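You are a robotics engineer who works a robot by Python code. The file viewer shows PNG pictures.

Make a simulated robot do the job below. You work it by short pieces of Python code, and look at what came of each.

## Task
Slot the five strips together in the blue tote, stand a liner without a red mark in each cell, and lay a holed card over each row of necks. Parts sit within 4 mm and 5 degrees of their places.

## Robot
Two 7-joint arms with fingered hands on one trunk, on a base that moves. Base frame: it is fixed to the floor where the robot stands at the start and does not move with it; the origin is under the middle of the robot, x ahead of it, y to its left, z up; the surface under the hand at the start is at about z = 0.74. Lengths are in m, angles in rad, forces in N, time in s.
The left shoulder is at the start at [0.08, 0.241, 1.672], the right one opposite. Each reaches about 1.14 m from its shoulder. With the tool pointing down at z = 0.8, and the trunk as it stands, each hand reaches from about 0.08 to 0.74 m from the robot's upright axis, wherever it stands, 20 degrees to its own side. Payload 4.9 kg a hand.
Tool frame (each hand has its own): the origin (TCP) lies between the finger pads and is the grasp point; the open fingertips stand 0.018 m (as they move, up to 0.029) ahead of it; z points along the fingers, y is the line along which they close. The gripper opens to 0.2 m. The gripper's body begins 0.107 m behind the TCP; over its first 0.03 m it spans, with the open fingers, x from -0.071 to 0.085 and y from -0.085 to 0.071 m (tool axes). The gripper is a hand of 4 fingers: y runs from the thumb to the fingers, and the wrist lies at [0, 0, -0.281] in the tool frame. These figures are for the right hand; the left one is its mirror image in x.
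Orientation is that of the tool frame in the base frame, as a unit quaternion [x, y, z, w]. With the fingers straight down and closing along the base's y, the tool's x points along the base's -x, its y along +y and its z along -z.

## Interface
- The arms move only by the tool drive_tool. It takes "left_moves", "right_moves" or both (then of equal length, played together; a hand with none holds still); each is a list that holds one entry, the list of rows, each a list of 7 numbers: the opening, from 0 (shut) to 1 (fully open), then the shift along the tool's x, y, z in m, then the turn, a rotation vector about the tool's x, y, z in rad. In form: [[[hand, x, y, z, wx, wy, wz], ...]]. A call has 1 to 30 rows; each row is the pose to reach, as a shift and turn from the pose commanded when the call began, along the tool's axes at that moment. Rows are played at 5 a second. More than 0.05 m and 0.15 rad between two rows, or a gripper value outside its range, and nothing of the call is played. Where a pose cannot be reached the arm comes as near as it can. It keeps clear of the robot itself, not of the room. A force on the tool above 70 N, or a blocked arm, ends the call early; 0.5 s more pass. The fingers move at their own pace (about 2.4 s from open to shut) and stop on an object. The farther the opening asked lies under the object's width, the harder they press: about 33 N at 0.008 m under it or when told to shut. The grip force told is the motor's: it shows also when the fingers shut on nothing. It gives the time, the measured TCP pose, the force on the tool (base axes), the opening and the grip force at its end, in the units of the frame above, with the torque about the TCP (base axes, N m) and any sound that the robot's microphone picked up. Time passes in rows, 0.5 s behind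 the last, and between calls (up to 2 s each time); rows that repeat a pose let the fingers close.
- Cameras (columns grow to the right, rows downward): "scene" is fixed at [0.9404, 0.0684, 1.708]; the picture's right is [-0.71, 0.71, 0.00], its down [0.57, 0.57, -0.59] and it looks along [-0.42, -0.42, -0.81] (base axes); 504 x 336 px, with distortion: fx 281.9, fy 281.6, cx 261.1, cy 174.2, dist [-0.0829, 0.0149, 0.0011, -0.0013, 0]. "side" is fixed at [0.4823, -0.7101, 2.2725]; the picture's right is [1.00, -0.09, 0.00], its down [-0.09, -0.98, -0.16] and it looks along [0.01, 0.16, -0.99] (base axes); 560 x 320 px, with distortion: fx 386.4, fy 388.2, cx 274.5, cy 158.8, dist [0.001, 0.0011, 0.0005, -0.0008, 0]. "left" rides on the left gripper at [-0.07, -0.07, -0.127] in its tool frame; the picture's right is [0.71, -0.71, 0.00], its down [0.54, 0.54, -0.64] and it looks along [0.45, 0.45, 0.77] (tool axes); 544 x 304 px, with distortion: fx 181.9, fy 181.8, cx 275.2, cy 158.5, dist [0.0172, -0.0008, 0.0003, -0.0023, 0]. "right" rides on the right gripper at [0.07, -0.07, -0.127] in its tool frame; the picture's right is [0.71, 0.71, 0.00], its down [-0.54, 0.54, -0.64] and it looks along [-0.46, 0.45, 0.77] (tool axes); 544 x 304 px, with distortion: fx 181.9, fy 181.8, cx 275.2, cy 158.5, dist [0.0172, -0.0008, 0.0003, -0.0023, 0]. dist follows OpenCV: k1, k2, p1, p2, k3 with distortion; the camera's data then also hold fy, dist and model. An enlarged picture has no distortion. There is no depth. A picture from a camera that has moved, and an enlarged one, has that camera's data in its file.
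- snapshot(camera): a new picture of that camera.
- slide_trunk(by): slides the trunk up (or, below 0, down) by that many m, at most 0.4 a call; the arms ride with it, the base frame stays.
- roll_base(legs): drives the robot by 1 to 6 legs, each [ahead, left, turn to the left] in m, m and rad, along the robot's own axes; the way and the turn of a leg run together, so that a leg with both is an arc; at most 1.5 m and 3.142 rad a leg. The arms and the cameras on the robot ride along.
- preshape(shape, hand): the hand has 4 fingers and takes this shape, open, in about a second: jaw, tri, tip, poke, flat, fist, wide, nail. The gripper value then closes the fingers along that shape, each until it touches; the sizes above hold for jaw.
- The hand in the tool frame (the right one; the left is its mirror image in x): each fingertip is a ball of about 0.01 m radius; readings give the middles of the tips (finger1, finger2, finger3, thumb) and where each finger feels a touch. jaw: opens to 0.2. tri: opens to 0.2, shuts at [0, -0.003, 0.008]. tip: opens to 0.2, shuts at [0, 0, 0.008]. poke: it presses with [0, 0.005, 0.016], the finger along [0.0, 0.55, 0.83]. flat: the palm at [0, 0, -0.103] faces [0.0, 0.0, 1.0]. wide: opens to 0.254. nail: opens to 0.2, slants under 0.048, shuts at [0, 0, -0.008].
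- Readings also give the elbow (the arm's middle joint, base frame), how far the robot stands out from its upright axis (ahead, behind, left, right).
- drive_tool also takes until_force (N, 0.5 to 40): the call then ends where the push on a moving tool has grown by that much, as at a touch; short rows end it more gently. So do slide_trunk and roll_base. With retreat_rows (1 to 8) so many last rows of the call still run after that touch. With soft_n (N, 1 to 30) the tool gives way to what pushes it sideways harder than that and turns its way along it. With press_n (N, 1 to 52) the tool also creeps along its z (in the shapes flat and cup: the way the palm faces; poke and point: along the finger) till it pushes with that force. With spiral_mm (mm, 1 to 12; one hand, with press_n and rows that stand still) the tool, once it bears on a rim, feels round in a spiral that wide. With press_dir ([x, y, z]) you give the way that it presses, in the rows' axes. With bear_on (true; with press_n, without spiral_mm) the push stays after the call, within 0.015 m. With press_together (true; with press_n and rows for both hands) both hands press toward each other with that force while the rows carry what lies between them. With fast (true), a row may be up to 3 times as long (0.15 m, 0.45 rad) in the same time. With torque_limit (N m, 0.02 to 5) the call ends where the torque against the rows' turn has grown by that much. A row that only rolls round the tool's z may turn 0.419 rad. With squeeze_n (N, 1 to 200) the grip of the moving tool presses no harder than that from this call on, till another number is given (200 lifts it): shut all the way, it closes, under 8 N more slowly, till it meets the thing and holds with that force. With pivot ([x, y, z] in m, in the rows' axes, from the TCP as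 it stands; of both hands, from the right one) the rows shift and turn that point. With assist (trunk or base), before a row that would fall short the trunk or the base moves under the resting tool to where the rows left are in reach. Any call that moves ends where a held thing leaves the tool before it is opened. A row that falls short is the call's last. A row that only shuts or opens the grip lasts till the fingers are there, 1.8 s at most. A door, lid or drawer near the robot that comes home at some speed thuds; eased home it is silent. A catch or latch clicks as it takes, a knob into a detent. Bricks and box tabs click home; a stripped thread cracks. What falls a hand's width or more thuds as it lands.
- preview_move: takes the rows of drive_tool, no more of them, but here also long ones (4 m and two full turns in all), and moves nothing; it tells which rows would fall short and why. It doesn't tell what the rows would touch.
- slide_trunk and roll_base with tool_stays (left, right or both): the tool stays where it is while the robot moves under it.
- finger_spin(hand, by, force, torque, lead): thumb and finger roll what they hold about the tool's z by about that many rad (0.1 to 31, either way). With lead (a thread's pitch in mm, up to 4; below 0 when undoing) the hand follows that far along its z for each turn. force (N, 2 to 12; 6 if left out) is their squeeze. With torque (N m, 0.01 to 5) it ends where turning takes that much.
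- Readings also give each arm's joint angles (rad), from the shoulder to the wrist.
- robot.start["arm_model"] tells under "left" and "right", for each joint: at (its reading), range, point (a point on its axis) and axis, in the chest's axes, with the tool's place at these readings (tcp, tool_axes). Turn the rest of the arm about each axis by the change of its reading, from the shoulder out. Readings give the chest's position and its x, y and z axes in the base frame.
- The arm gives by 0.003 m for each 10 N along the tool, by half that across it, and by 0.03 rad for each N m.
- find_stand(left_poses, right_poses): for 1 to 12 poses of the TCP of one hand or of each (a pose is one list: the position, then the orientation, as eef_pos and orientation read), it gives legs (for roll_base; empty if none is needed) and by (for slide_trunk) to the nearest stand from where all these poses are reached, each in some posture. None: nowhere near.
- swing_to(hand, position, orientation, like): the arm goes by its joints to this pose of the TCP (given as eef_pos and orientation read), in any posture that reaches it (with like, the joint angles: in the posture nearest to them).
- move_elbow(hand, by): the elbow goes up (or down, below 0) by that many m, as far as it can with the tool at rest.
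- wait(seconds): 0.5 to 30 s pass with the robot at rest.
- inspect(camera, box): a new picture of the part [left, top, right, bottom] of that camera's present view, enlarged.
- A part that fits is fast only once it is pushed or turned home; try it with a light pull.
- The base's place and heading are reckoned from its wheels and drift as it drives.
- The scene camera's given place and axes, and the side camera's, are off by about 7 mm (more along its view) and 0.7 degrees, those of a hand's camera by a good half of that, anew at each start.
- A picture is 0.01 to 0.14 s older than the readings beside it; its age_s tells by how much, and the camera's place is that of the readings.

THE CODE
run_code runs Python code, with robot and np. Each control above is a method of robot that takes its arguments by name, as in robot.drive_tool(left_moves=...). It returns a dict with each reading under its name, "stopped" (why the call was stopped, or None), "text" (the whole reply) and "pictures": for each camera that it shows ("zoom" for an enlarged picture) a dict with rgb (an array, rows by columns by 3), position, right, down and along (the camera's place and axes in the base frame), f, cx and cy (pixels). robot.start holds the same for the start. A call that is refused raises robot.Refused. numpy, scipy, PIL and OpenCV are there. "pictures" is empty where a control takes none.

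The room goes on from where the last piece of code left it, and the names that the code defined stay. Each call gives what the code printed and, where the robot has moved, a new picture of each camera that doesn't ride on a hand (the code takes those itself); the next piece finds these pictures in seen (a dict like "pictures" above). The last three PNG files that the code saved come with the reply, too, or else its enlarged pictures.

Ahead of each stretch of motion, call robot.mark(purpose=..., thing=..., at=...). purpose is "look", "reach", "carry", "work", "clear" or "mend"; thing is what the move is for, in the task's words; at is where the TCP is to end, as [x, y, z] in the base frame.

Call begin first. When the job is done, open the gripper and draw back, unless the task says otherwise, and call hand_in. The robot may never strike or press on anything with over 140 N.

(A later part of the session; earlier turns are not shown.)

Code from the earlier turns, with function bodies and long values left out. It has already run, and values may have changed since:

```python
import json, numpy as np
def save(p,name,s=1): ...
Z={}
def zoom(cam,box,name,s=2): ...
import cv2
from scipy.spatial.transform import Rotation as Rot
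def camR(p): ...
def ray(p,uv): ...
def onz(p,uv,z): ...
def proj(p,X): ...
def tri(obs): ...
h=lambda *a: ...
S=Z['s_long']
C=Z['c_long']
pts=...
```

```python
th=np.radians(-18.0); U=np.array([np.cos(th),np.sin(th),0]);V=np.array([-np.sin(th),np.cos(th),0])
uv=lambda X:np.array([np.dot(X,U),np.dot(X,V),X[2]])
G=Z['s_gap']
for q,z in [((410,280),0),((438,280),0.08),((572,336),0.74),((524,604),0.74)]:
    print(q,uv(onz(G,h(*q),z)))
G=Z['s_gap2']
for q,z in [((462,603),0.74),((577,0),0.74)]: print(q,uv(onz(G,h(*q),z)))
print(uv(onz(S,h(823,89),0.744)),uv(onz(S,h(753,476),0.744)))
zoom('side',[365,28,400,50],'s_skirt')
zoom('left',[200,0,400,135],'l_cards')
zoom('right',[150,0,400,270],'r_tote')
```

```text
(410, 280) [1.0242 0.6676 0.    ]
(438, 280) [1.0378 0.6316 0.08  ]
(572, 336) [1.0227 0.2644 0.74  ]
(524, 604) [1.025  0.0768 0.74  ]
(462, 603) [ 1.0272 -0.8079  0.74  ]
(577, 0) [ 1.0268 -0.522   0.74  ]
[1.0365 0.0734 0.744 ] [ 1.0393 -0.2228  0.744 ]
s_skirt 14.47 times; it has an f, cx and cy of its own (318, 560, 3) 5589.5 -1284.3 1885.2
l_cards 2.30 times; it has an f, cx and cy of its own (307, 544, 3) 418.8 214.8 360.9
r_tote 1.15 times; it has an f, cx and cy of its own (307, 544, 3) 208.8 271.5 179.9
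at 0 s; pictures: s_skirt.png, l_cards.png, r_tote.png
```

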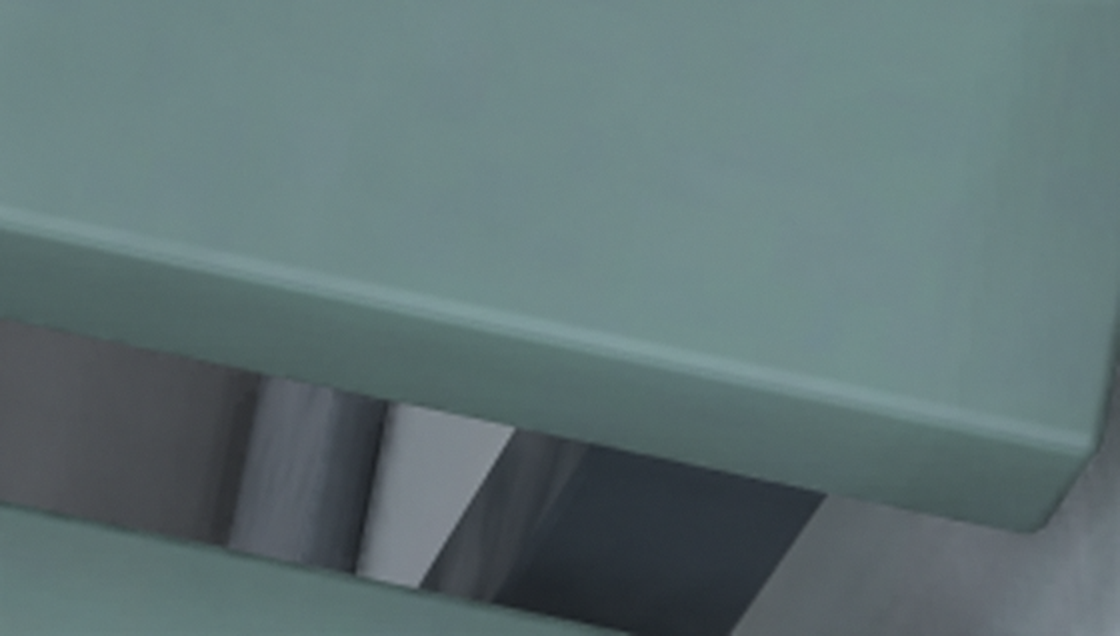

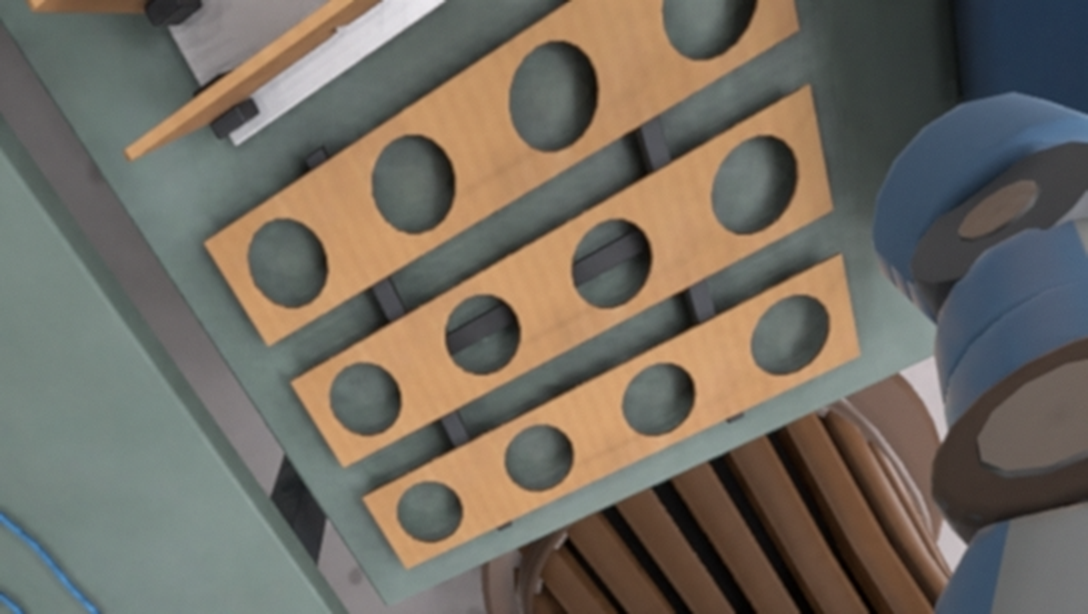

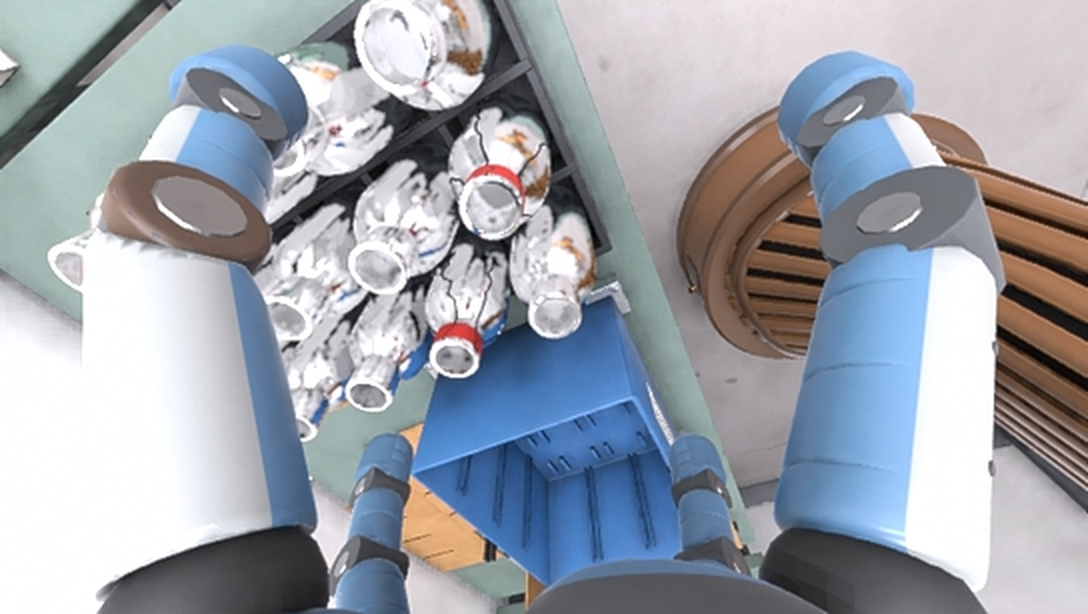

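```python
from scipy.optimize import least_squares
for n,c in [('s_long','side'),('s_tote','side'),('s_cards','side'),('s_gap','side'),('s_gap2','side'),('s_rh','side'),('s_skirt','side'),('c_long','scene'),('c_rack','scene'),('c_tote','scene'),('c_gap','scene'),('c_lh','scene'),('c_rh','scene'),('l_cards','left'),('r_tote','right')]: Z[n]['cam']=c
def orth(R):
    u_,_,v_=np.linalg.svd(R); return u_@v_
CAL={c:np.zeros(6) for c in ['side','scene','left','right']}
def cal(p,d=None):
    d=CAL[p['cam']] if d is None else d
    R=orth(camR(p)); q=dict(p)
    q['position']=np.array(p['position'])+R.T@d[3:]
    R2=Rot.from_rotvec(d[:3]).as_matrix()@R
    q['right'],q['down'],q['along']=R2
    return q
O=[]
def ob(n,**k):
    for a,b in k.items(): O.append((n,a,h(*b)))
ob('s_cards',c1nl=(237,54),c1fl=(332,73),c1fr=(219,538),c1nr=(122,517),c1h1=(271,114),c1h2=(242,233),c1h3=(212,353),c1h4=(182,474),
 c2nl=(368,81),c2fl=(464,100),c2fr=(354,568),c2nr=(257,547),c2h1=(404,142),c2h2=(375,261),c2h3=(347,382),c2h4=(317,503),
 c3fl=(597,129),c3fr=(490,598),c3nr=(393,577),c3h2=(509,290),c3h3=(481,411),c3h4=(453,533),
 rnl=(626,207),rfr=(900,632),s1l=(680,83),s1r=(594,470),s2l=(763,101),s2r=(679,488),s3l=(845,119),s3r=(763,507))
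ob('l_cards',c3fl=(204,243),c3nl=(269,347),c3nr=(800,28),c3h1=(288,263),c3h2=(413,184),c3h3=(553,96),
 c2fl=(291,381),c2nl=(344,468),c2nr=(834,208),c2fr=(809,84),c2h1=(365,399),c2h2=(483,335),c2h3=(612,263),c2h4=(754,185),
 c1fl=(362,497),c1nl=(407,569),c1nr=(861,354),c1fr=(841,253),c1h1=(430,511),c1h2=(539,458),c1h3=(658,399),c1h4=(790,335),s1l=(128,155),rnl=(235,146))
ob('c_rack',c3nr=(646,58),c3nl=(886,451),c3fl=(806,496),c3fr=(572,90),c3h4=(633,114),c3h3=(689,209),c3h2=(750,312),c3h1=(816,423),
 c2nr=(748,13),c2fr=(676,45),c2fl=(921,433),c2nl=(996,390),c2h4=(736,66),c2h2=(858,255),c2h1=(927,362),
 s1r=(543,54),s1l=(739,397),s2r=(474,86),s2l=(661,436),s3r=(402,117),s3l=(582,479),rfr=(266,301),rnl=(731,467))
for k,(a,b) in pts.items(): ob('s_long',**{k:a}); ob('c_long',**{k:b})
ob('s_tote',tnl=(422,28),tfl=(778,103),tfr=(670,584),tnr=(304,499))
ob('c_tote',tfl=(455,492),tfr=(247,141),tnr=(562,32))
ob('r_tote',tfr=(413,471),tnr=(633,399))
ob('c_lh',Lf1=(200,520),Lf2=(767,522),Lth=(163,55)); ob('c_rh',Rf3=(286,548),Rf2=(697,550),Rf1=(700,318))
ob('s_rh',Rf2=(543,79),Rf3=(790,295),Rth=(568,558)); ob('s_cards',Lth=(504,172))
ob('r_tote',Rf3=(385,457),Rf2=(696,459))
st=robot.start; known={}
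for s,hn in [('L','left'),('R','right')]:
    R=Rot.from_quat(st[hn+'_orientation']).as_matrix()
    for i,n in enumerate(['f1','f2','f3','th']): known[s+n]=np.array(st[hn+'_eef_pos'])+R@np.array(st[hn+'_fingertips'][i])
names=sorted({a for n,a,b in O if a not in known and sum(1 for o in O if o[1]==a)>1})
X0=np.array([tri([(Z[n],b) for n,a,b in O if a==k])[0] for k in names])
cams=list(CAL)
def res(x):
    D={c:x[6*i:6*i+6] for i,c in enumerate(cams)}; P=dict(zip(names,x[24:].reshape(-1,3))); P.update(known)
    PC={n:cal(Z[n],D[Z[n]['cam']]) for n in {o[0] for o in O}}
    r=[]
    for n,a,b in O:
        if a in P: r+=list((proj(PC[n],P[a])[0]-b)/(2.0 if a in known else 0.7))
    for c in cams:
        k=1 if c in('side','scene') else .55
        r+=list(D[c][:3]/(0.009*k))+list(D[c][3:]/(np.array([.006,.006,.012])*k))
    zc=[P[k][2] for k in names if k[0]=='c']; r+=list((np.array(zc)-np.mean(zc))/0.001)
    zc=[P[k][2] for k in names if k[0]=='B' or k.startswith('A_near')]; r+=list((np.array(zc)-np.mean(zc))/0.001)
    return np.array(r)
sol=least_squares(res,np.r_[np.zeros(24),X0.ravel()],loss='soft_l1',x_scale=0.01)
print(sol.cost,len(sol.fun))
for i,c in enumerate(cams): CAL[c]=sol.x[6*i:6*i+6]; print(c,CAL[c])
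P=dict(zip(names,sol.x[24:].reshape(-1,3)))
for k in names: print(k,P[k],uv(P[k]))
for n,a,b in O:
    if a in known: print(n,a,proj(cal(Z[n]),known[a])[0]-b)
```

```text
33.985171996793895 302
side [ 0.0082 -0.0005  0.0028 -0.0032  0.0012  0.0038]
scene [ 0.0028  0.0023  0.0107 -0.0055 -0.0016 -0.0037]
left [ 0.0024  0.0013 -0.0081  0.0051  0.0011  0.0012]
right [ 0.     -0.0003  0.0008  0.0036 -0.0013  0.0003]
A_far_l [ 0.8175 -0.3358  0.7455] [ 0.8813 -0.0668  0.7455]
A_far_r [ 0.7295 -0.6172  0.7481] [ 0.8845 -0.3615  0.7481]
A_near_l [ 0.6663 -0.2883  0.7412] [ 0.7228 -0.0683  0.7412]
A_near_r [ 0.5769 -0.5689  0.7414] [ 0.7245 -0.3628  0.7414]
Aslot1 [ 0.7198 -0.3813  0.743 ] [ 0.8024 -0.1402  0.743 ]
Aslot2 [ 0.6971 -0.4528  0.7432] [ 0.8029 -0.2152  0.7432]
Aslot3 [ 0.6746 -0.5241  0.7438] [ 0.8036 -0.29    0.7438]
B_far_l [ 1.0024 -0.2637  0.7414] [1.0348 0.059  0.7414]
B_far_r [ 0.9147 -0.5451  0.7413] [ 1.0383 -0.2357  0.7413]
B_near_l [ 0.8502 -0.2167  0.7411] [0.8756 0.0566 0.7411]
Bslot1 [ 0.9042 -0.3092  0.7411] [ 0.9555 -0.0147  0.7411]
Bslot2 [ 0.8821 -0.3808  0.7413] [ 0.9566 -0.0896  0.7413]
Bslot3 [ 0.8602 -0.4523  0.741 ] [ 0.9579 -0.1643  0.741 ]
c1fl [0.517  0.0548 0.7588] [0.4748 0.2118 0.7588]
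c1fr [ 0.4295 -0.2215  0.7589] [ 0.4769 -0.0779  0.7589]
c1h1 [0.4797 0.0321 0.7587] [0.4463 0.1788 0.7587]
c1h2 [ 0.4571 -0.0392  0.7586] [0.4468 0.104  0.7586]
c1h3 [ 0.4345 -0.1105  0.7584] [0.4474 0.0292 0.7584]
c1h4 [ 0.4117 -0.1819  0.7587] [ 0.4478 -0.0458  0.7587]
c1nl [0.4622 0.0715 0.7588] [0.4175 0.2108 0.7588]
c1nr [ 0.3752 -0.2046  0.7591] [ 0.4201 -0.0787  0.7591]
c2fl [0.5924 0.0312 0.7589] [0.5538 0.2127 0.7589]
c2fr [ 0.5049 -0.2453  0.7588] [ 0.556  -0.0773  0.7588]
c2h1 [0.5557 0.0084 0.7588] [0.5259 0.1797 0.7588]
c2h2 [ 0.5327 -0.0632  0.7589] [0.5261 0.1045 0.7589]
c2h3 [ 0.5104 -0.1348  0.7587] [0.5271 0.0295 0.7587]
c2h4 [ 0.4876 -0.2057  0.7588] [ 0.5273 -0.045   0.7588]
c2nl [0.5379 0.0481 0.7586] [0.4967 0.2119 0.7586]
c2nr [ 0.4507 -0.2286  0.7589] [ 0.4993 -0.0781  0.7589]
c3fl [0.668  0.0072 0.759 ] [0.6331 0.2132 0.759 ]
c3fr [ 0.5806 -0.27    0.7592] [ 0.6356 -0.0774  0.7592]
c3h1 [ 0.6315 -0.0155  0.7586] [0.6054 0.1804 0.7586]
c3h2 [ 0.6089 -0.0869  0.7585] [0.6059 0.1055 0.7585]
c3h3 [ 0.5863 -0.1585  0.7586] [0.6065 0.0305 0.7586]
c3h4 [ 0.5633 -0.2297  0.7588] [ 0.6067 -0.0444  0.7588]
c3nl [0.6135 0.0242 0.7586] [0.576  0.2126 0.7586]
c3nr [ 0.5265 -0.2526  0.7588] [ 0.5787 -0.0775  0.7588]
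rfr [ 0.8152 -0.305   0.7433] [ 0.8695 -0.0382  0.7433]
rnl [ 0.6824 -0.0351  0.7437] [0.6598 0.1775 0.7437]
s1l [ 0.6967 -0.0387  0.9021] [0.6746 0.1785 0.9021]
s1r [ 0.6309 -0.2479  0.9031] [ 0.6766 -0.0408  0.9031]
s2l [ 0.7394 -0.053   0.9031] [0.7196 0.1781 0.9031]
s2r [ 0.6737 -0.261   0.9027] [ 0.7214 -0.04    0.9027]
s3l [ 0.7819 -0.0661  0.9018] [0.7641 0.1787 0.9018]
s3r [ 0.716  -0.2748  0.9028] [ 0.7659 -0.0401  0.9028]
tfl [ 0.5931 -0.3473  0.9146] [ 0.6714 -0.147   0.9146]
tfr [ 0.5016 -0.6386  0.9105] [ 0.6744 -0.4524  0.9105]
tnr [ 0.2869 -0.5696  0.9141] [ 0.4488 -0.4531  0.9141]
c_lh Lf1 [ 0.4311 -1.9489]
c_lh Lf2 [-5.3215 -0.2008]
c_lh Lth [3.5084 5.2145]
c_rh Rf3 [ 4.4106 -2.2659]
c_rh Rf2 [ 0.627  -0.6349]
c_rh Rf1 [-3.1899  0.8519]
s_rh Rf2 [-0.1425  3.1033]
s_rh Rf3 [-2.5861  1.1342]
s_rh Rth [ 0.4241 -0.3185]
s_cards Lth [ 3.7381 -5.9594]
r_tote Rf3 [3.8508 0.1506]
r_tote Rf2 [-1.5156 -0.6933]
at 0 s; pictures: none, as the robot has not moved
```

```python
th=np.radians(-17.6); U=np.array([np.cos(th),np.sin(th),0]);V=np.array([-np.sin(th),np.cos(th),0]);ZZ=np.array([0,0,1.])
TB=np.array([U,V,ZZ]).T
uv=lambda X:np.array(X)@TB
W=lambda u,v,z:TB@np.array([u,v,z],float)
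AM=st['arm_model']
def fk(hn,q,full=False):
    m=AM[hn]; R=np.eye(3); t=np.zeros(3); ps=[];ax=[]
    for i in range(7):
        a=np.array(m['axis'][i]);a=a/np.linalg.norm(a); p=np.array(m['point'][i])
        ps.append(R@p+t); ax.append(R@a)
        Ri=Rot.from_rotvec(a*(q[i]-m['at'][i])).as_matrix(); t=t+R@(p-Ri@p); R=R@Ri
    pos=R@np.array(m['tcp'])+t; Rt=R@orth(np.array(m['tool_axes']).T)
    return (pos,Rt,ps,ax) if full else (pos,Rt)
def ik(hn,pos,R,dz,q0,w=0.02):
    c=np.array([0.003,-0.0043,1.672+dz]); rg=np.array(AM[hn]['range'])
    def f(q):
        p,Rt=fk(hn,q); return np.r_[(p+c-pos)*10,Rot.from_matrix(Rt@R.T).as_rotvec()*2,w*(q-q0)]
    s=least_squares(f,np.clip(q0,rg[:,0]+.03,rg[:,1]-.03),bounds=(rg[:,0]+.02,rg[:,1]-.02))
    return s.x,np.linalg.norm(s.fun[:6]),fk(hn,s.x,True)[2][3]+c
def ori(y,z=(0,0,-1)):
    z=np.array(z,float);z/=np.linalg.norm(z); y=np.array(y,float); y=y-z*(y@z); y/=np.linalg.norm(y)
    return np.array([np.cross(y,z),y,z]).T
for k in names:
    if k[0] in 'ABst': print(k,uv(P[k]))
qR=np.array(st['right_joint angles']);qL=np.array(st['left_joint angles'])
for dz in [-0.18,-0.25,-0.32]:
    print('dz',dz)
    q=qR
    for nm,p,R in [('aboveA',W(.80,-.25,1.0),ori(U)),('A',W(.80,-.25,.755),ori(U)),('mid',W(.78,-.25,1.0),ori(U+ZZ,U-ZZ)),('hand',W(.64,-.22,1.04),ori(ZZ,U)),('B',W(.93,-.09,.755),ori(V,-ZZ+.35*U))]:
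        q,e,el=ik('right',p,R,dz,q); print(' R',nm,q,round(e,3),uv(el))
    q=qL
    for nm,p,R in [('wait',W(.64,-.16,1.17),ori(U)),('in',W(.60,-.30,.885),ori(U)),('over',W(.60,-.30,1.08),ori(U)),('rack',W(.765,.07,.885),ori(U)),('short',W(.56,-.375,.885),ori(V)),('card',W(.605,.07,.765),ori(U))]:
        q,e,el=ik('left',p,R,dz,q); print(' L',nm,q,round(e,3),uv(el))
```

```text
A_far_l [ 0.8808 -0.0729  0.7455]
A_far_r [ 0.882  -0.3677  0.7481]
A_near_l [ 0.7223 -0.0734  0.7412]
A_near_r [ 0.7219 -0.3678  0.7414]
Aslot1 [ 0.8014 -0.1458  0.743 ]
Aslot2 [ 0.8014 -0.2208  0.7432]
Aslot3 [ 0.8015 -0.2956  0.7438]
B_far_l [1.0352 0.0518 0.7414]
B_far_r [ 1.0367 -0.243   0.7413]
B_near_l [0.8759 0.0505 0.7411]
Bslot1 [ 0.9553 -0.0214  0.7411]
Bslot2 [ 0.956  -0.0962  0.7413]
Bslot3 [ 0.9567 -0.171   0.741 ]
s1l [0.6758 0.1738 0.9021]
s1r [ 0.6763 -0.0456  0.9031]
s2l [0.7208 0.1731 0.9031]
s2r [ 0.7211 -0.045   0.9027]
s3l [0.7653 0.1734 0.9018]
s3r [ 0.7656 -0.0455  0.9028]
tfl [ 0.6703 -0.1517  0.9146]
tfr [ 0.6713 -0.4571  0.9105]
tnr [ 0.4456 -0.4562  0.9141]
dz -0.18
 R aboveA [-1.8475 -1.068   1.5713  1.6618  1.0604 -1.4699  0.6637] 0.361 [ 0.3999 -0.5098  1.2787]
 R A [-1.8475 -0.6878  1.5701  1.3188  0.6918 -1.1717  0.4262] 0.53 [ 0.3407 -0.4199  1.1483]
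 R mid [-1.4058 -0.6178  1.37    2.0286  0.2022 -1.1678  0.6045] 0.0 [ 0.2256 -0.4499  1.1243]
 R hand [-1.3004 -0.9719  0.5223  2.103  -1.2687 -1.1597  1.9404] 0.001 [ 0.183  -0.5539  1.212 ]
 R B [-1.8475 -0.4883  1.5698  1.3744  0.2999 -0.6961 -1.0081] 1.318 [ 0.2999 -0.3582  1.0987]
 L wait [-0.4941  1.0877 -0.7867  1.1808  0.7554 -1.9871  0.9843] 0.001 [0.4006 0.1488 1.3112]
 L in [-0.9824  1.1149 -0.7936  0.1982  0.7359 -1.2293  0.824 ] 0.082 [ 0.3085 -0.0282  1.3223]
 L over [-0.7784  1.1318 -0.8108  0.7957  0.7267 -1.7226  1.0224] 0.0 [0.3614 0.0378 1.3289]
 L rack [-0.3231  0.9828 -0.8505  0.5666  0.6873 -1.3997  0.4382] 0.0 [0.3904 0.2164 1.2675]
 L short [-1.0879  1.1154 -0.7193  0.1927  0.6644 -1.1774  2.486 ] 0.23 [ 0.2794 -0.0579  1.3244]
 L card [-0.5825  0.9683 -0.7252  0.0549  0.7053 -1.2393  0.3172] 0.568 [0.3677 0.1223 1.2651]
dz -0.25
 R aboveA [-1.8475 -1.1319  1.6447  1.7288  1.135  -1.5533  0.696 ] 0.374 [ 0.4076 -0.5217  1.237 ]
 R A [-1.8475 -0.7776  1.5702  1.4317  0.7727 -1.2987  0.4885] 0.438 [ 0.3571 -0.4448  1.1053]
 R mid [-1.4907 -0.709   1.4729  2.1313  0.2879 -1.3003  0.6574] 0.0 [ 0.2547 -0.4773  1.0817]
 R hand [-1.2431 -1.0126  0.5799  2.2756 -1.171  -1.1196  1.7923] 0.001 [ 0.1647 -0.5671  1.1574]
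 R B [-1.8475 -0.5555  1.5699  1.4878  0.3545 -0.8066 -0.9782] 1.209 [ 0.3143 -0.3799  1.0438]
 L wait [-0.4371  1.2479 -0.9345  1.1836  0.986  -1.9871  1.0805] 0.001 [0.4273 0.1649 1.3045]
 L in [-0.8411  1.1266 -1.0135  0.5027  0.8872 -1.4266  0.96  ] 0.001 [0.3413 0.0132 1.2508]
 L over [-0.7164  1.2497 -0.9796  0.8568  0.9338 -1.7681  1.1034] 0.0 [0.3857 0.0506 1.304 ]
 L rack [-0.1915  1.041  -1.0688  0.7989  0.8594 -1.5192  0.5649] 0.0 [0.4011 0.2633 1.214 ]
 L short [-1.0754  1.212  -0.9331  0.1937  0.884  -1.2999  2.4992] 0.087 [ 0.2877 -0.067   1.2892]
 L card [-0.5793  1.0537 -0.9397  0.0549  0.9224 -1.4063  0.3206] 0.782 [0.3807 0.1138 1.2232]
dz -0.32
 R aboveA [-1.8475 -1.1319  1.7764  1.7936  1.1584 -1.6705  0.7017] 0.441 [ 0.4082 -0.524   1.1719]
 R A [-1.8475 -0.8812  1.5704  1.5345  0.8725 -1.3936  0.5574] 0.386 [ 0.3742 -0.4708  1.0695]
 R mid [-1.5766 -0.8397  1.5737  2.2088  0.4017 -1.4093  0.744 ] 0.0 [ 0.2914 -0.5099  1.0554]
 R hand [-1.1948 -1.0316  0.6629  2.4332 -1.0363 -1.0901  1.6278] 0.001 [ 0.1496 -0.5736  1.096 ]
 R B [-1.8475 -0.6399  1.57    1.5975  0.425  -0.9041 -0.9362] 1.156 [ 0.3314 -0.4059  0.9951]
 L wait [-0.4155  1.4003 -1.0214  1.1546  1.1645 -1.9871  1.1287] 0.001 [0.4411 0.1709 1.2985]
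 L in [-0.7378  1.1876 -1.1495  0.7086  1.0116 -1.5367  1.067 ] 0.0 [0.3703 0.0437 1.2017]
 L over [-0.6891  1.3722 -1.0795  0.8726  1.0939 -1.8031  1.1487] 0.0 [0.4    0.0553 1.2841]
 L rack [-0.1179  1.1384 -1.195   0.9321  1.0061 -1.5919  0.6542] 0.0 [0.4158 0.2936 1.1792]
 L short [-0.9954  1.2581 -1.0529  0.3704  0.9847 -1.4573  2.5809] 0.001 [ 0.3141 -0.0482  1.2352]
 L card [ 0.167   1.1269 -1.7616  1.4463  1.1439 -1.3489  1.0645] 0.001 [0.3785 0.4004 1.1533]
at 0 s; pictures: none, as the robot has not moved
```

```python
from scipy.spatial.transform import Slerp
LAST=dict(st)
CMD={hn:[np.array(st[hn+'_eef_pos']),Rot.from_quat(st[hn+'_orientation']).as_matrix(),1.0] for hn in('left','right')}
def meas(hn,r=None):
    r=r or LAST; return np.array(r[hn+'_eef_pos']),Rot.from_quat(r[hn+'_orientation']).as_matrix()
def dense(start,wps,blend):
    Ws=[start]+[list(w) for w in wps]
    for i in range(1,len(Ws)):
        Ws[i]=[Ws[i][j] if j<len(Ws[i]) and Ws[i][j] is not None else Ws[i-1][j] for j in range(3)]
    Pp=np.array([w[0] for w in Ws]); n=len(Ws)
    sl=Slerp(np.arange(n),Rot.from_matrix([w[1] for w in Ws])); t=np.linspace(0,n-1,200*(n-1)+1)
    pos=np.stack([np.interp(t,np.arange(n),Pp[:,k]) for k in range(3)],1)
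    for i in range(1,n-1):
        b=blend[i-1] if hasattr(blend,'__len__') else blend
        l0=np.linalg.norm(Pp[i]-Pp[i-1]);l1=np.linalg.norm(Pp[i+1]-Pp[i])
        if min(l0,l1)<1e-5 or b<=0: continue
        f0=min(.5,b/l0);f1=min(.5,b/l1); a=Pp[i]+(Pp[i-1]-Pp[i])*f0; c=Pp[i]+(Pp[i+1]-Pp[i])*f1
        m=(t>=i-f0)&(t<=i+f1); s=np.where(t[m]<i,.5*(t[m]-i+f0)/f0,.5+.5*(t[m]-i)/f1)[:,None]
        pos[m]=(1-s)**2*a+2*s*(1-s)*Pp[i]+s*s*c
    return t,pos,sl,np.interp(t,np.arange(n),[w[2] for w in Ws])
def sched(hn,wps,v,w,blend):
    t,pos,sl,op=dense(CMD[hn],wps,blend); Rs=sl(t)
    dt=np.maximum(np.linalg.norm(np.diff(pos,axis=0),axis=1)/v,(Rs[1:]*Rs[:-1].inv()).magnitude()/w)+1e-9
    return t,pos,sl,op,np.r_[0,np.cumsum(dt)]
def ease(n,k=2.5):
    i=np.arange(n)+.5; s=np.minimum(1,np.minimum(i/k+.15,(n-i)/k+.05)); return np.cumsum(s)/s.sum(),1/s.sum()*s.max()
def plan(left=None,right=None,v=0.045,w=0.135,blend=0.05,n=None,hold=0):
    Sx={hn:sched(hn,x,v,w,blend) for hn,x in(('left',left),('right',right)) if x}
    T=max(s[4][-1] for s in Sx.values())
    if n is None:
        n=max(1,int(np.ceil(T)))
        while ease(n)[1]*T>1.0: n+=1
    e=ease(n)[0]; out={}
    for hn,(t,pos,sl,op,cum) in Sx.items():
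        tt=np.clip(np.interp(e*cum[-1],cum,t),0,t[-1]); tt[-1]=t[-1]
        ps=[[np.array([np.interp(x,t,pos[:,k]) for k in range(3)]),sl(x).as_matrix(),float(np.interp(x,t,op))] for x in tt]
        out[hn]=ps+[ps[-1]]*hold
    return out
def torows(hn,ps):
    p0,R0,_=CMD[hn]
    return [[float(np.clip(o,0,1))]+[float(x) for x in np.r_[R0.T@(p-p0),Rot.from_matrix(R0.T@R).as_rotvec()]] for p,R,o in ps]
def show(r,hands=('left','right')):
    print('t',r['time'],'stopped',r['stopped'],'chest z',r['chest position'][2])
    for hn in hands:
        p,R=meas(hn,r)
        print(' ',hn,'uvz',uv(p),'err',uv(p-CMD[hn][0]),'rot',uv(Rot.from_matrix(R@CMD[hn][1].T).as_rotvec()),'F',uv(r[hn+'_ft_force']).round(1),'M',uv(r[hn+'_moment']).round(2),'w',r[hn+'_width'],'g',r[hn+'_grip_force'],'\n     q',r[hn+'_joint angles'],'elbow',uv(r[hn+'_elbow']))
    for l in r['text'].split('\n'):
        if not l.startswith(('time','left_','right_','trunk travel','robot x','stands out','chest')) or 'touch' in l or 'mean' in l: print('  |',l)
def upd(r):
    global LAST
    if 'left_eef_pos' in r: LAST=r
    return r
def prev(pl):
    r=robot.preview_move(**{hn+'_moves':[torows(hn,ps)] for hn,ps in pl.items()}); print(len(list(pl.values())[0]),'rows:',r['text']); return r
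def run(pl,quiet=False,**kw):
    n=len(list(pl.values())[0]); 
    for i in range(0,n,30):
        r=upd(robot.drive_tool(**{hn+'_moves':[torows(hn,ps[i:i+30])] for hn,ps in pl.items()},**kw))
        for hn,ps in pl.items():
            CMD[hn]=list(ps[i:i+30][-1])
            if r['stopped'] or 'press_n' in kw or 'soft_n' in kw: CMD[hn][0],CMD[hn][1]=meas(hn,r)
        if r['stopped']: break
    if not quiet: show(r,tuple(pl))
    return r
print(uv(CMD['right'][0]),uv(CMD['left'][0]))
pl=plan(right=[(W(.50,-.58,1.09),),(W(.78,-.26,1.06),ori(U))]); prev(pl)
pl=plan(right=[(W(.50,-.58,1.09),),(W(.78,-.26,1.06),ori(-U))]); prev(pl)
q=np.array([0.3,0.5,0.3,1.5,0,-1.7,0.5])
for dz in [0,-0.18,-0.24]:
  for nm,p,R in [('aboveA',W(.79,-.255,1.05),ori(U)),('A',W(.80,-.255,.755),ori(U)),('mid',W(.78,-.25,1.0),ori(U+ZZ,U-ZZ)),('hand',W(.62,-.26,1.04),ori(ZZ,U)),('B',W(.93,-.09,.755),ori(V,-ZZ+.35*U))]:
        q,e,el=ik('right',p,R,dz,q); print(dz,' R',nm,q,round(e,3),uv(el))
```

```text
[ 0.4466 -0.6155  1.0279] [0.5764 0.1166 1.1215]
18 rows: right hand would fall short: row 16, 17, 18 (row 16: joint 1 at its end (1 is at the shoulder); short by 0.014 m and 0.052 rad; another posture of the arm reaches the last pose; with assist the robot looks for a place from which the rows are in reach)
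right fingertips at the last pose, as now bent (base frame): [[0.698, -0.381, 1.055], [0.769, -0.518, 1.055], [0.632, -0.589, 1.054], [0.56, -0.451, 1.054]]
14 rows: right hand would fall short: row 12, 13, 14 (row 12: joint 1 at its end (1 is at the shoulder); short by 0.005 m and 0.017 rad; another posture of the arm reaches the last pose; with assist the robot looks for a place from which the rows are in reach)
right fingertips at the last pose, as now bent (base frame): [[0.632, -0.589, 1.054], [0.561, -0.452, 1.054], [0.698, -0.381, 1.055], [0.77, -0.518, 1.055]]
0  R aboveA [ 0.3159  0.445   0.1005  1.3285 -0.0424 -1.7743 -0.1079] 0.0 [ 0.3796 -0.2122  1.2878]
0  R A [ 0.3684  0.6751  0.0974  0.1938 -0.0755 -0.7556 -0.0885] 0.356 [ 0.4606 -0.229   1.3506]
0  R mid [ 0.3377 -0.0488  0.0669  1.654   0.0984 -0.8274 -0.1321] 0.0 [ 0.1694 -0.2095  1.2244]
0  R hand [ 0.1211 -0.4758  0.1933  1.5849  0.0312  0.4501  0.0622] 0.0 [-0.0143 -0.2451  1.2564]
0  R B [ 0.1515  0.6819 -0.0459  0.1929 -0.0586 -0.3935 -1.3298] 0.815 [ 0.4596 -0.1553  1.3527]
-0.18  R aboveA [ 1.011   0.7801 -0.9774  1.5846  0.6943 -1.9871  0.4306] 0.001 [ 0.4242 -0.3939  1.1926]
-0.18  R A [ 0.8898  0.6496 -1.0648  0.9841  0.5727 -1.375   0.2543] 0.0 [ 0.4089 -0.3334  1.1501]
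-0.18  R mid [ 1.1928  0.0198 -0.7939  2.0287  0.0801 -1.2625 -0.0782] 0.0 [ 0.1969 -0.2169  1.0466]
-0.18  R hand [ 1.5141 -0.7084 -0.3898  2.1181  1.414  -0.8797 -1.7205] 0.001 [0.0713 0.0443 1.1277]
-0.18  R B [ 0.4111  0.7474 -0.8341  0.633   0.4126 -0.9361 -1.1242] 0.001 [ 0.4755 -0.209   1.1849]
-0.24  R aboveA [ 1.0664  0.9426 -1.0952  1.6277  0.908  -1.9871  0.567 ] 0.001 [ 0.4454 -0.4358  1.1869]
-0.24  R A [ 1.0138  0.735  -1.2629  1.1626  0.7011 -1.4646  0.3685] 0.0 [ 0.4105 -0.3767  1.1108]
-0.24  R mid [ 1.6826  0.5359 -1.5976  2.118   0.2364 -1.3253  0.4783] 0.0 [ 0.2346 -0.4212  1.0487]
-0.24  R hand [ 1.8475  1.1438 -2.5456  2.308  -1.0508 -1.1653  1.8487] 0.277 [ 0.1846 -0.5977  1.2176]
-0.24  R B [ 0.6387  1.0527 -1.742   0.8977  0.9687 -0.8867 -0.7384] 0.002 [ 0.5268 -0.2925  1.2067]
at 0 s; pictures: scene, side
```

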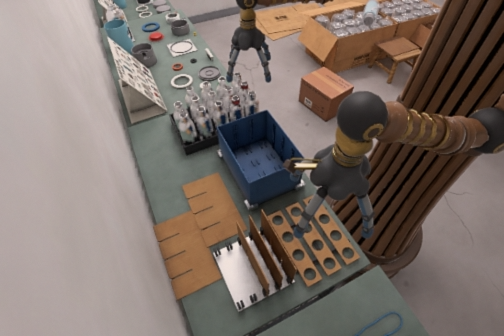

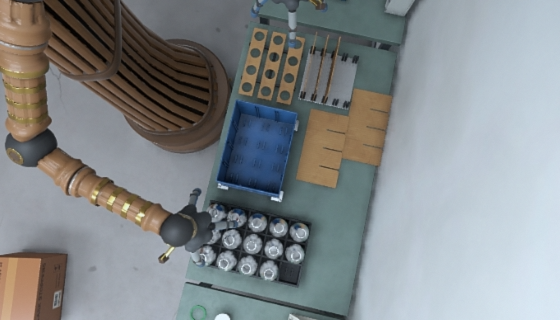

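```python
c0=np.array([0.003,-0.0043,1.672])
def simswing(hn,q0,q1,dz=0):
    for s in np.linspace(0,1,9):
        p,R,ps,ax=fk(hn,q0+(q1-q0)*s,True); p=p+c0+[0,0,dz]
        tips=[p+R@np.array(t) for t in[[.156,0,-.03],[-.156,0,-.03],[0,.11,.008],[0,-.11,.008]]]
        print(round(s,2),uv(p),'tilt',round(np.degrees(np.arccos(-R[2,2])),1),'lowest',round(min(t[2] for t in tips)-.012,3),'elbow',uv(ps[3]+c0+[0,0,dz]))
for q0 in [[0.0,0.4,0.5,1.4,-.3,-1.8,-0.3],[0.6,0.5,-0.5,1.4,0.3,-1.85,0.1]]:
    q1,e,el=ik('right',W(.77,-.265,1.08),ori(U),0,np.array(q0)); print(q1,e); simswing('right',qR,q1)
```

```text
[ 0.0206  0.4546  0.5461  1.4547 -0.2378 -1.8458 -0.2783] 1.9546019599492882e-05
0.0 [ 0.4467 -0.6162  1.0338] tilt 0.2 lowest 1.013 elbow [ 0.0504 -0.4929  1.3424]
0.12 [ 0.4221 -0.5475  0.9652] tilt 5.2 lowest 0.938 elbow [ 0.0516 -0.4331  1.2983]
0.25 [ 0.4211 -0.471   0.9178] tilt 9.5 lowest 0.888 elbow [ 0.0671 -0.3718  1.264 ]
0.38 [ 0.4438 -0.3958  0.8926] tilt 12.3 lowest 0.864 elbow [ 0.0965 -0.313   1.2401]
0.5 [ 0.4878 -0.3301  0.8894] tilt 13.4 lowest 0.865 elbow [ 0.1384 -0.2603  1.2274]
0.62 [ 0.5486 -0.2807  0.9075] tilt 12.7 lowest 0.887 elbow [ 0.1904 -0.2169  1.226 ]
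0.75 [ 0.6206 -0.2521  0.9461] tilt 10.2 lowest 0.923 elbow [ 0.2495 -0.1852  1.2358]
0.88 [ 0.6968 -0.2468  1.004 ] tilt 5.9 lowest 0.98 elbow [ 0.3122 -0.1668  1.2565]
1.0 [ 0.77  -0.265  1.08 ] tilt 0.0 lowest 1.06 elbow [ 0.3748 -0.1621  1.2873]
[ 0.7352  0.4427 -0.4738  1.4546  0.207  -1.8509  0.0633] 4.2507707515803904e-05
0.0 [ 0.4467 -0.6162  1.0338] tilt 0.2 lowest 1.013 elbow [ 0.0504 -0.4929  1.3424]
0.12 [ 0.3877 -0.4993  0.9381] tilt 11.0 lowest 0.901 elbow [ 0.0325 -0.4195  1.2958]
0.25 [ 0.3762 -0.371   0.8859] tilt 19.7 lowest 0.841 elbow [ 0.0409 -0.3459  1.2603]
0.38 [ 0.4087 -0.2561  0.872 ] tilt 25.2 lowest 0.826 elbow [ 0.0736 -0.2816  1.2368]
0.5 [ 0.4735 -0.173   0.8881] tilt 27.2 lowest 0.839 elbow [ 0.1253 -0.2344  1.2254]
0.62 [ 0.5557 -0.1317  0.9248] tilt 25.5 lowest 0.876 elbow [ 0.1887 -0.2099  1.2257]
0.75 [ 0.6405 -0.1352  0.973 ] tilt 20.1 lowest 0.936 elbow [ 0.2549 -0.2106  1.2366]
0.88 [ 0.7153 -0.1814  1.026 ] tilt 11.5 lowest 1.005 elbow [ 0.3154 -0.2359  1.257 ]
1.0 [ 0.77  -0.265  1.08 ] tilt 0.0 lowest 1.06 elbow [ 0.3623 -0.2822  1.2855]
at 0 s; pictures: none, as the robot has not moved
```

```python
def pv(pl):
    r=robot.preview_move(**{hn+'_moves':[torows(hn,ps)] for hn,ps in pl.items()}); return r['text'].split('\n')[0]
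for via in [(.45,-.45,1.08),(.45,-.35,1.06),(.48,-.30,1.08),(.55,-.35,1.06),(.42,-.3,1.1),(.56,-.40,1.12)]:
    pl=plan(right=[(W(*via),),(W(.78,-.26,1.06),ori(U))]); print(via,len(pl['right']),pv(pl))
print(robot.find_stand(right_poses=[list(W(.8,-.255,.755))+list(Rot.from_matrix(ori(U)).as_quat())])['text'])
```

```text
(0.45, -0.45, 1.08) 20 every row is in reach
(0.45, -0.35, 1.06) 22 every row is in reach
(0.48, -0.3, 1.08) 23 every row is in reach
(0.55, -0.35, 1.06) 23 right hand would fall short: row 20, 21, 22, 23 (row 20: joint 1 at its end (1 is at the shoulder); short by 0.008 m and 0.052 rad; another posture of the arm reaches the last pose; with assist the robot looks for a place from which the rows are in reach)
(0.42, -0.3, 1.1) 23 every row is in reach
(0.56, -0.4, 1.12) 22 right hand would fall short: row 19, 20, 21, 22 (row 19: joint 1 at its end (1 is at the shoulder); short by 0.005 m and 0.035 rad; another posture of the arm reaches the last pose; with assist the robot looks for a place from which the rows are in reach)
legs: []
by: -0.4
at 0 s; pictures: scene, side
```

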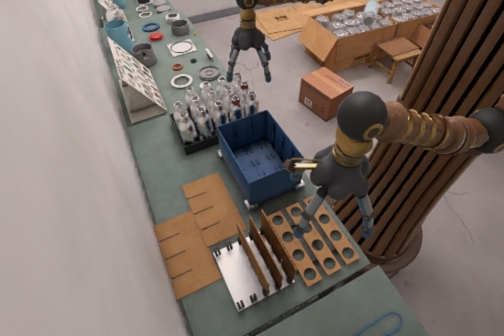

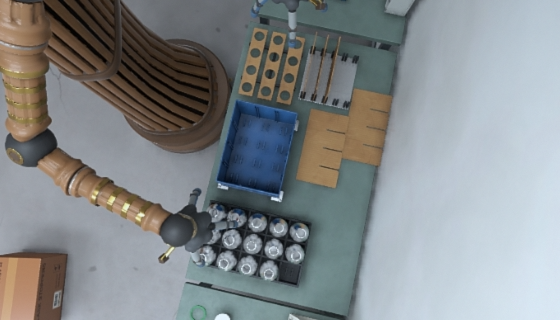

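```python
def mark(purpose,thing,at): robot.mark(purpose=purpose,thing=thing,at=[float(x) for x in at])
def snap(cam,name,s=2):
    r=robot.snapshot(camera=cam); p=r['pictures'][cam]; p['cam']=cam; Z[name]=p
    if s: save(p,name+'.png',s)
    return p
def zoom(cam,box,name,s=2):
    r=robot.inspect(camera=cam, box=[int(b) for b in box]); p=r['pictures']['zoom']; p['cam']=cam; Z[name]=p
    if s: save(p,name+'.png',s)
    return p
mark('reach','near long strip',W(.802,-.255,.756))
r=upd(robot.preshape(shape='tip',hand='right')); show(r,('right',)); print(r['right_fingertips'])
Rm=Slerp([0,1],Rot.from_matrix([CMD['right'][1],ori(U)]))(0.6).as_matrix()
pl=plan(right=[(W(.45,-.45,1.08),),(W(.60,-.34,1.07),Rm)]); print(len(pl['right']),pv(pl))
pl2=plan(right=[(W(.45,-.45,1.08),),(W(.60,-.34,1.07),Rm),(W(.79,-.26,1.04),ori(U))]); print(len(pl2['right']),pv(pl2))
```

```text
t 0.9 stopped None chest z 1.672
  right uvz [ 0.4462 -0.6153  1.0278] err [-0.0004  0.0002 -0.0001] rot [ 0.0019  0.0006 -0.    ] F [ 0.5 -0.8 -0.3] M [-0.02  0.05  0.03] w 0.1999 g 0.0 
     q [-0.796, -0.754, 1.398, 1.733, 0.74, -1.574, -2.108] elbow [ 0.0499 -0.4943  1.341 ]
[[0.1428, 0.0003, -0.0111], [0.0004, 0.1096, 0.008], [-0.1432, 0.0003, -0.0118], [-0.0001, -0.1108, 0.0068]]
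15 every row is in reach
20 every row is in reach
at 1 s; pictures: scene, side
```

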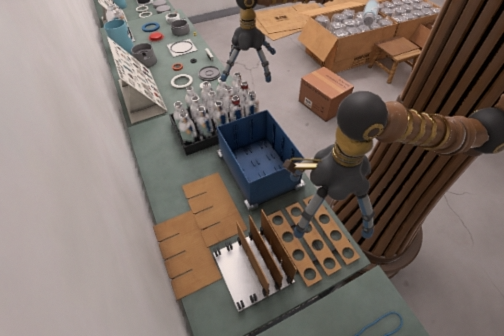

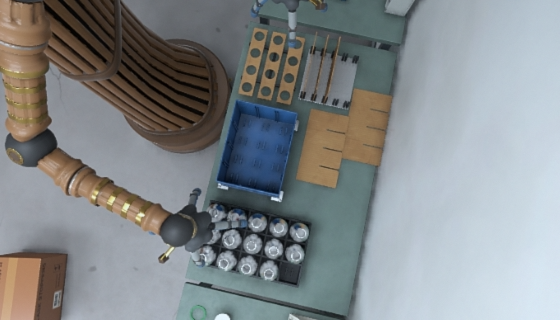

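```python
r=run(pl); print(r['right_fingertips'], list(r['pictures']))
snap('right','r1')
zoom('side',[200,85,340,215],'s1')
```

```text
t 4.5 stopped None chest z 1.6728
  right uvz [ 0.6016 -0.3408  1.0695] err [ 0.0016 -0.0008 -0.0005] rot [0.0003 0.0011 0.0007] F [ 0.2  0.2 -0.6] M [ 0.02 -0.    0.01] w 0.1996 g 0.0 
     q [-1.286, -0.4, 1.592, 1.906, 0.424, -1.885, -0.611] elbow [ 0.1975 -0.3804  1.2619]
  | right joints allow a turn about the tool's z of: [3.84, -2.967]
[[0.1453, -0.0001, -0.0126], [0.0004, 0.1096, 0.008], [-0.1462, -0.0005, -0.0132], [-0.0001, -0.1108, 0.0068]] []
at 4 s; pictures: scene, side, r1.png, s1.png
```

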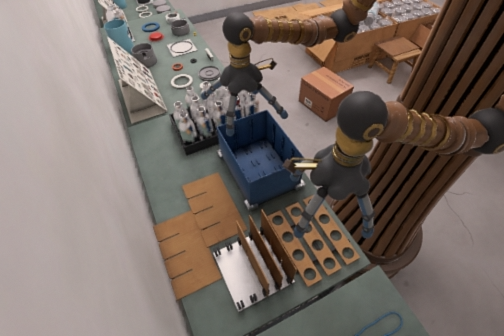

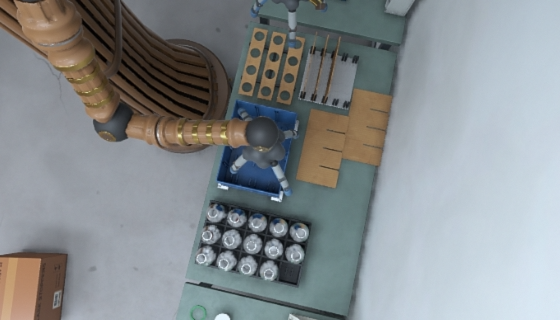

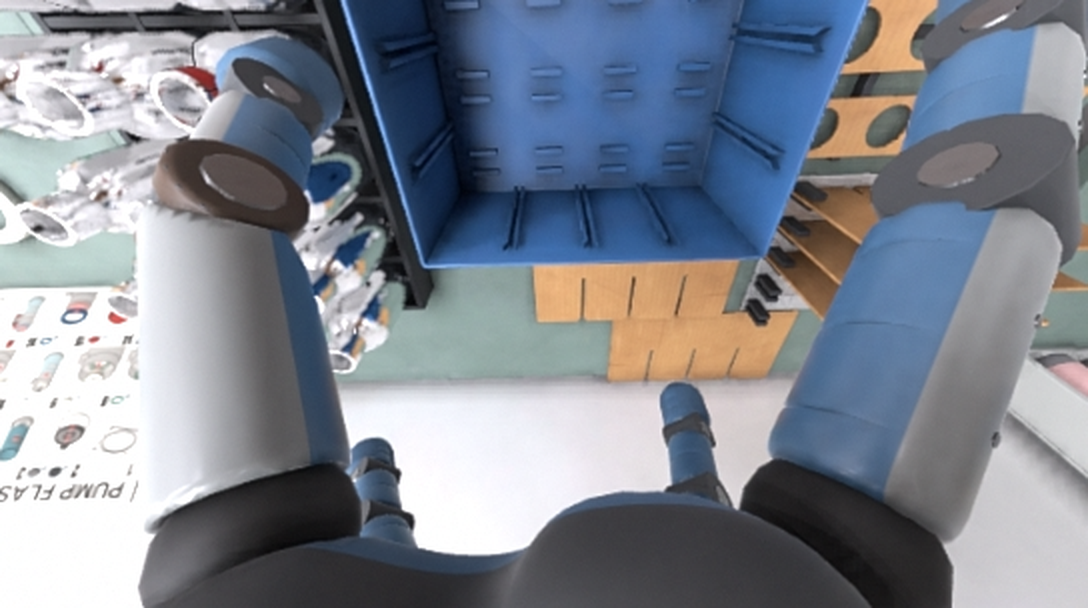

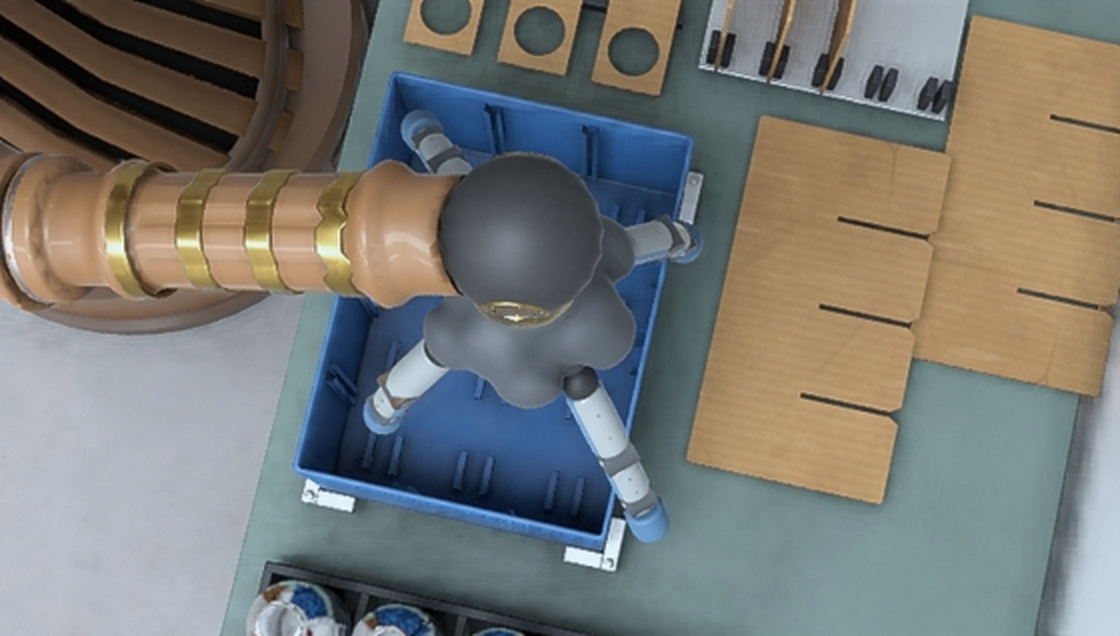

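```python
zoom('right',[165,0,440,140],'r1a')
zoom('right',[250,110,410,200],'r1b')
zoom('side',[190,195,320,290],'s_crate')
zoom('scene',[165,70,265,155],'c_crate',0)
pl=plan(right=[(W(.79,-.26,1.04),ori(U))]); print(len(pl['right']),pv(pl))
qR=np.array(LAST['right_joint angles'])
for q0 in [[-.5,0.4,1.2,1.4,-.3,-1.8,-0.3],[0.0,0.4,0.5,1.4,-.3,-1.8,-0.3],[0.6,0.5,-0.5,1.4,0.3,-1.85,0.1]]:
    q1,e,el=ik('right',W(.79,-.26,1.06),ori(U),0,np.array(q0)); print(q1,e); simswing('right',qR,q1)
```

```text
8 right hand would fall short: row 6, 7, 8 (row 6: joint 1 at its end (1 is at the shoulder); short by 0.024 m and 0.087 rad; another posture of the arm reaches the last pose; with assist the robot looks for a place from which the rows are in reach)
[-0.2141  0.6214  0.9996  1.3468 -0.5157 -1.7006 -0.4522] 0.0001394693804339267
0.0 [ 0.5987 -0.3411  1.0746] tilt 0.2 lowest 1.054 elbow [ 0.1952 -0.38    1.2619]
0.12 [ 0.5748 -0.3283  1.0228] tilt 3.0 lowest 1.0 elbow [ 0.1778 -0.3281  1.242 ]
0.25 [ 0.5625 -0.304   0.9834] tilt 5.7 lowest 0.958 elbow [ 0.1754 -0.2735  1.2299]
0.38 [ 0.5655 -0.2739  0.958 ] tilt 7.5 lowest 0.93 elbow [ 0.1879 -0.2205  1.2259]
0.5 [ 0.5855 -0.2448  0.9476] tilt 8.4 lowest 0.918 elbow [ 0.2145 -0.1729  1.2299]
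0.62 [ 0.6218 -0.2234  0.9527] tilt 8.1 lowest 0.924 elbow [ 0.253  -0.1343  1.2419]
0.75 [ 0.6714 -0.2159  0.9733] tilt 6.7 lowest 0.946 elbow [ 0.3007 -0.1077  1.2618]
0.88 [ 0.7295 -0.2271  1.0092] tilt 4.0 lowest 0.985 elbow [ 0.3539 -0.0951  1.289 ]
1.0 [ 0.79 -0.26  1.06] tilt 0.0 lowest 1.04 elbow [ 0.4087 -0.0974  1.323 ]
[ 0.0354  0.4926  0.541   1.3468 -0.25   -1.7748 -0.2661] 2.8628495683571264e-05
0.0 [ 0.5987 -0.3411  1.0746] tilt 0.2 lowest 1.054 elbow [ 0.1952 -0.38    1.2619]
0.12 [ 0.5631 -0.3186  1.0174] tilt 4.9 lowest 0.993 elbow [ 0.1732 -0.3335  1.2433]
0.25 [ 0.5444 -0.2834  0.9766] tilt 8.9 lowest 0.948 elbow [ 0.1674 -0.2839  1.2312]
0.38 [ 0.5464 -0.244   0.9527] tilt 11.4 lowest 0.922 elbow [ 0.1779 -0.2362  1.2259]
0.5 [ 0.5697 -0.2094  0.9453] tilt 12.4 lowest 0.914 elbow [ 0.2034 -0.195   1.2273]
0.62 [ 0.6117 -0.1881  0.9536] tilt 11.8 lowest 0.923 elbow [ 0.2412 -0.1644  1.2354]
0.75 [ 0.6672 -0.1869  0.9764] tilt 9.5 lowest 0.948 elbow [ 0.2878 -0.1475  1.2499]
0.88 [ 0.7293 -0.2102  1.0122] tilt 5.6 lowest 0.987 elbow [ 0.3388 -0.1463  1.2704]
1.0 [ 0.79 -0.26  1.06] tilt 0.0 lowest 1.04 elbow [ 0.3894 -0.1614  1.2964]
[ 0.707   0.482  -0.4769  1.3468  0.2214 -1.7796  0.0755] 1.9395144682344325e-05
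0.0 [ 0.5987 -0.3411  1.0746] tilt 0.2 lowest 1.054 elbow [ 0.1952 -0.38    1.2619]
0.12 [ 0.5416 -0.2841  1.0036] tilt 8.8 lowest 0.979 elbow [ 0.1625 -0.3305  1.2419]
0.25 [ 0.5167 -0.2103  0.9642] tilt 15.7 lowest 0.937 elbow [ 0.1547 -0.2765  1.2296]
0.38 [ 0.5277 -0.1392  0.9532] tilt 20.0 lowest 0.917 elbow [ 0.1709 -0.2281  1.225 ]
0.5 [ 0.5692 -0.0887  0.9638] tilt 21.6 lowest 0.923 elbow [ 0.2066 -0.1942  1.2277]
0.62 [ 0.6299 -0.0714  0.9874] tilt 20.2 lowest 0.95 elbow [ 0.2543 -0.1813  1.2371]
0.75 [ 0.6961 -0.0938  1.0154] tilt 16.0 lowest 0.989 elbow [ 0.305  -0.1925  1.2521]
0.88 [ 0.7538 -0.1575  1.0409] tilt 9.2 lowest 1.02 elbow [ 0.3491 -0.2272  1.2717]
1.0 [ 0.79 -0.26  1.06] tilt 0.0 lowest 1.04 elbow [ 0.3783 -0.2819  1.2946]
at 4 s; pictures: scene, side, r1a.png, r1b.png, s_crate.png
```

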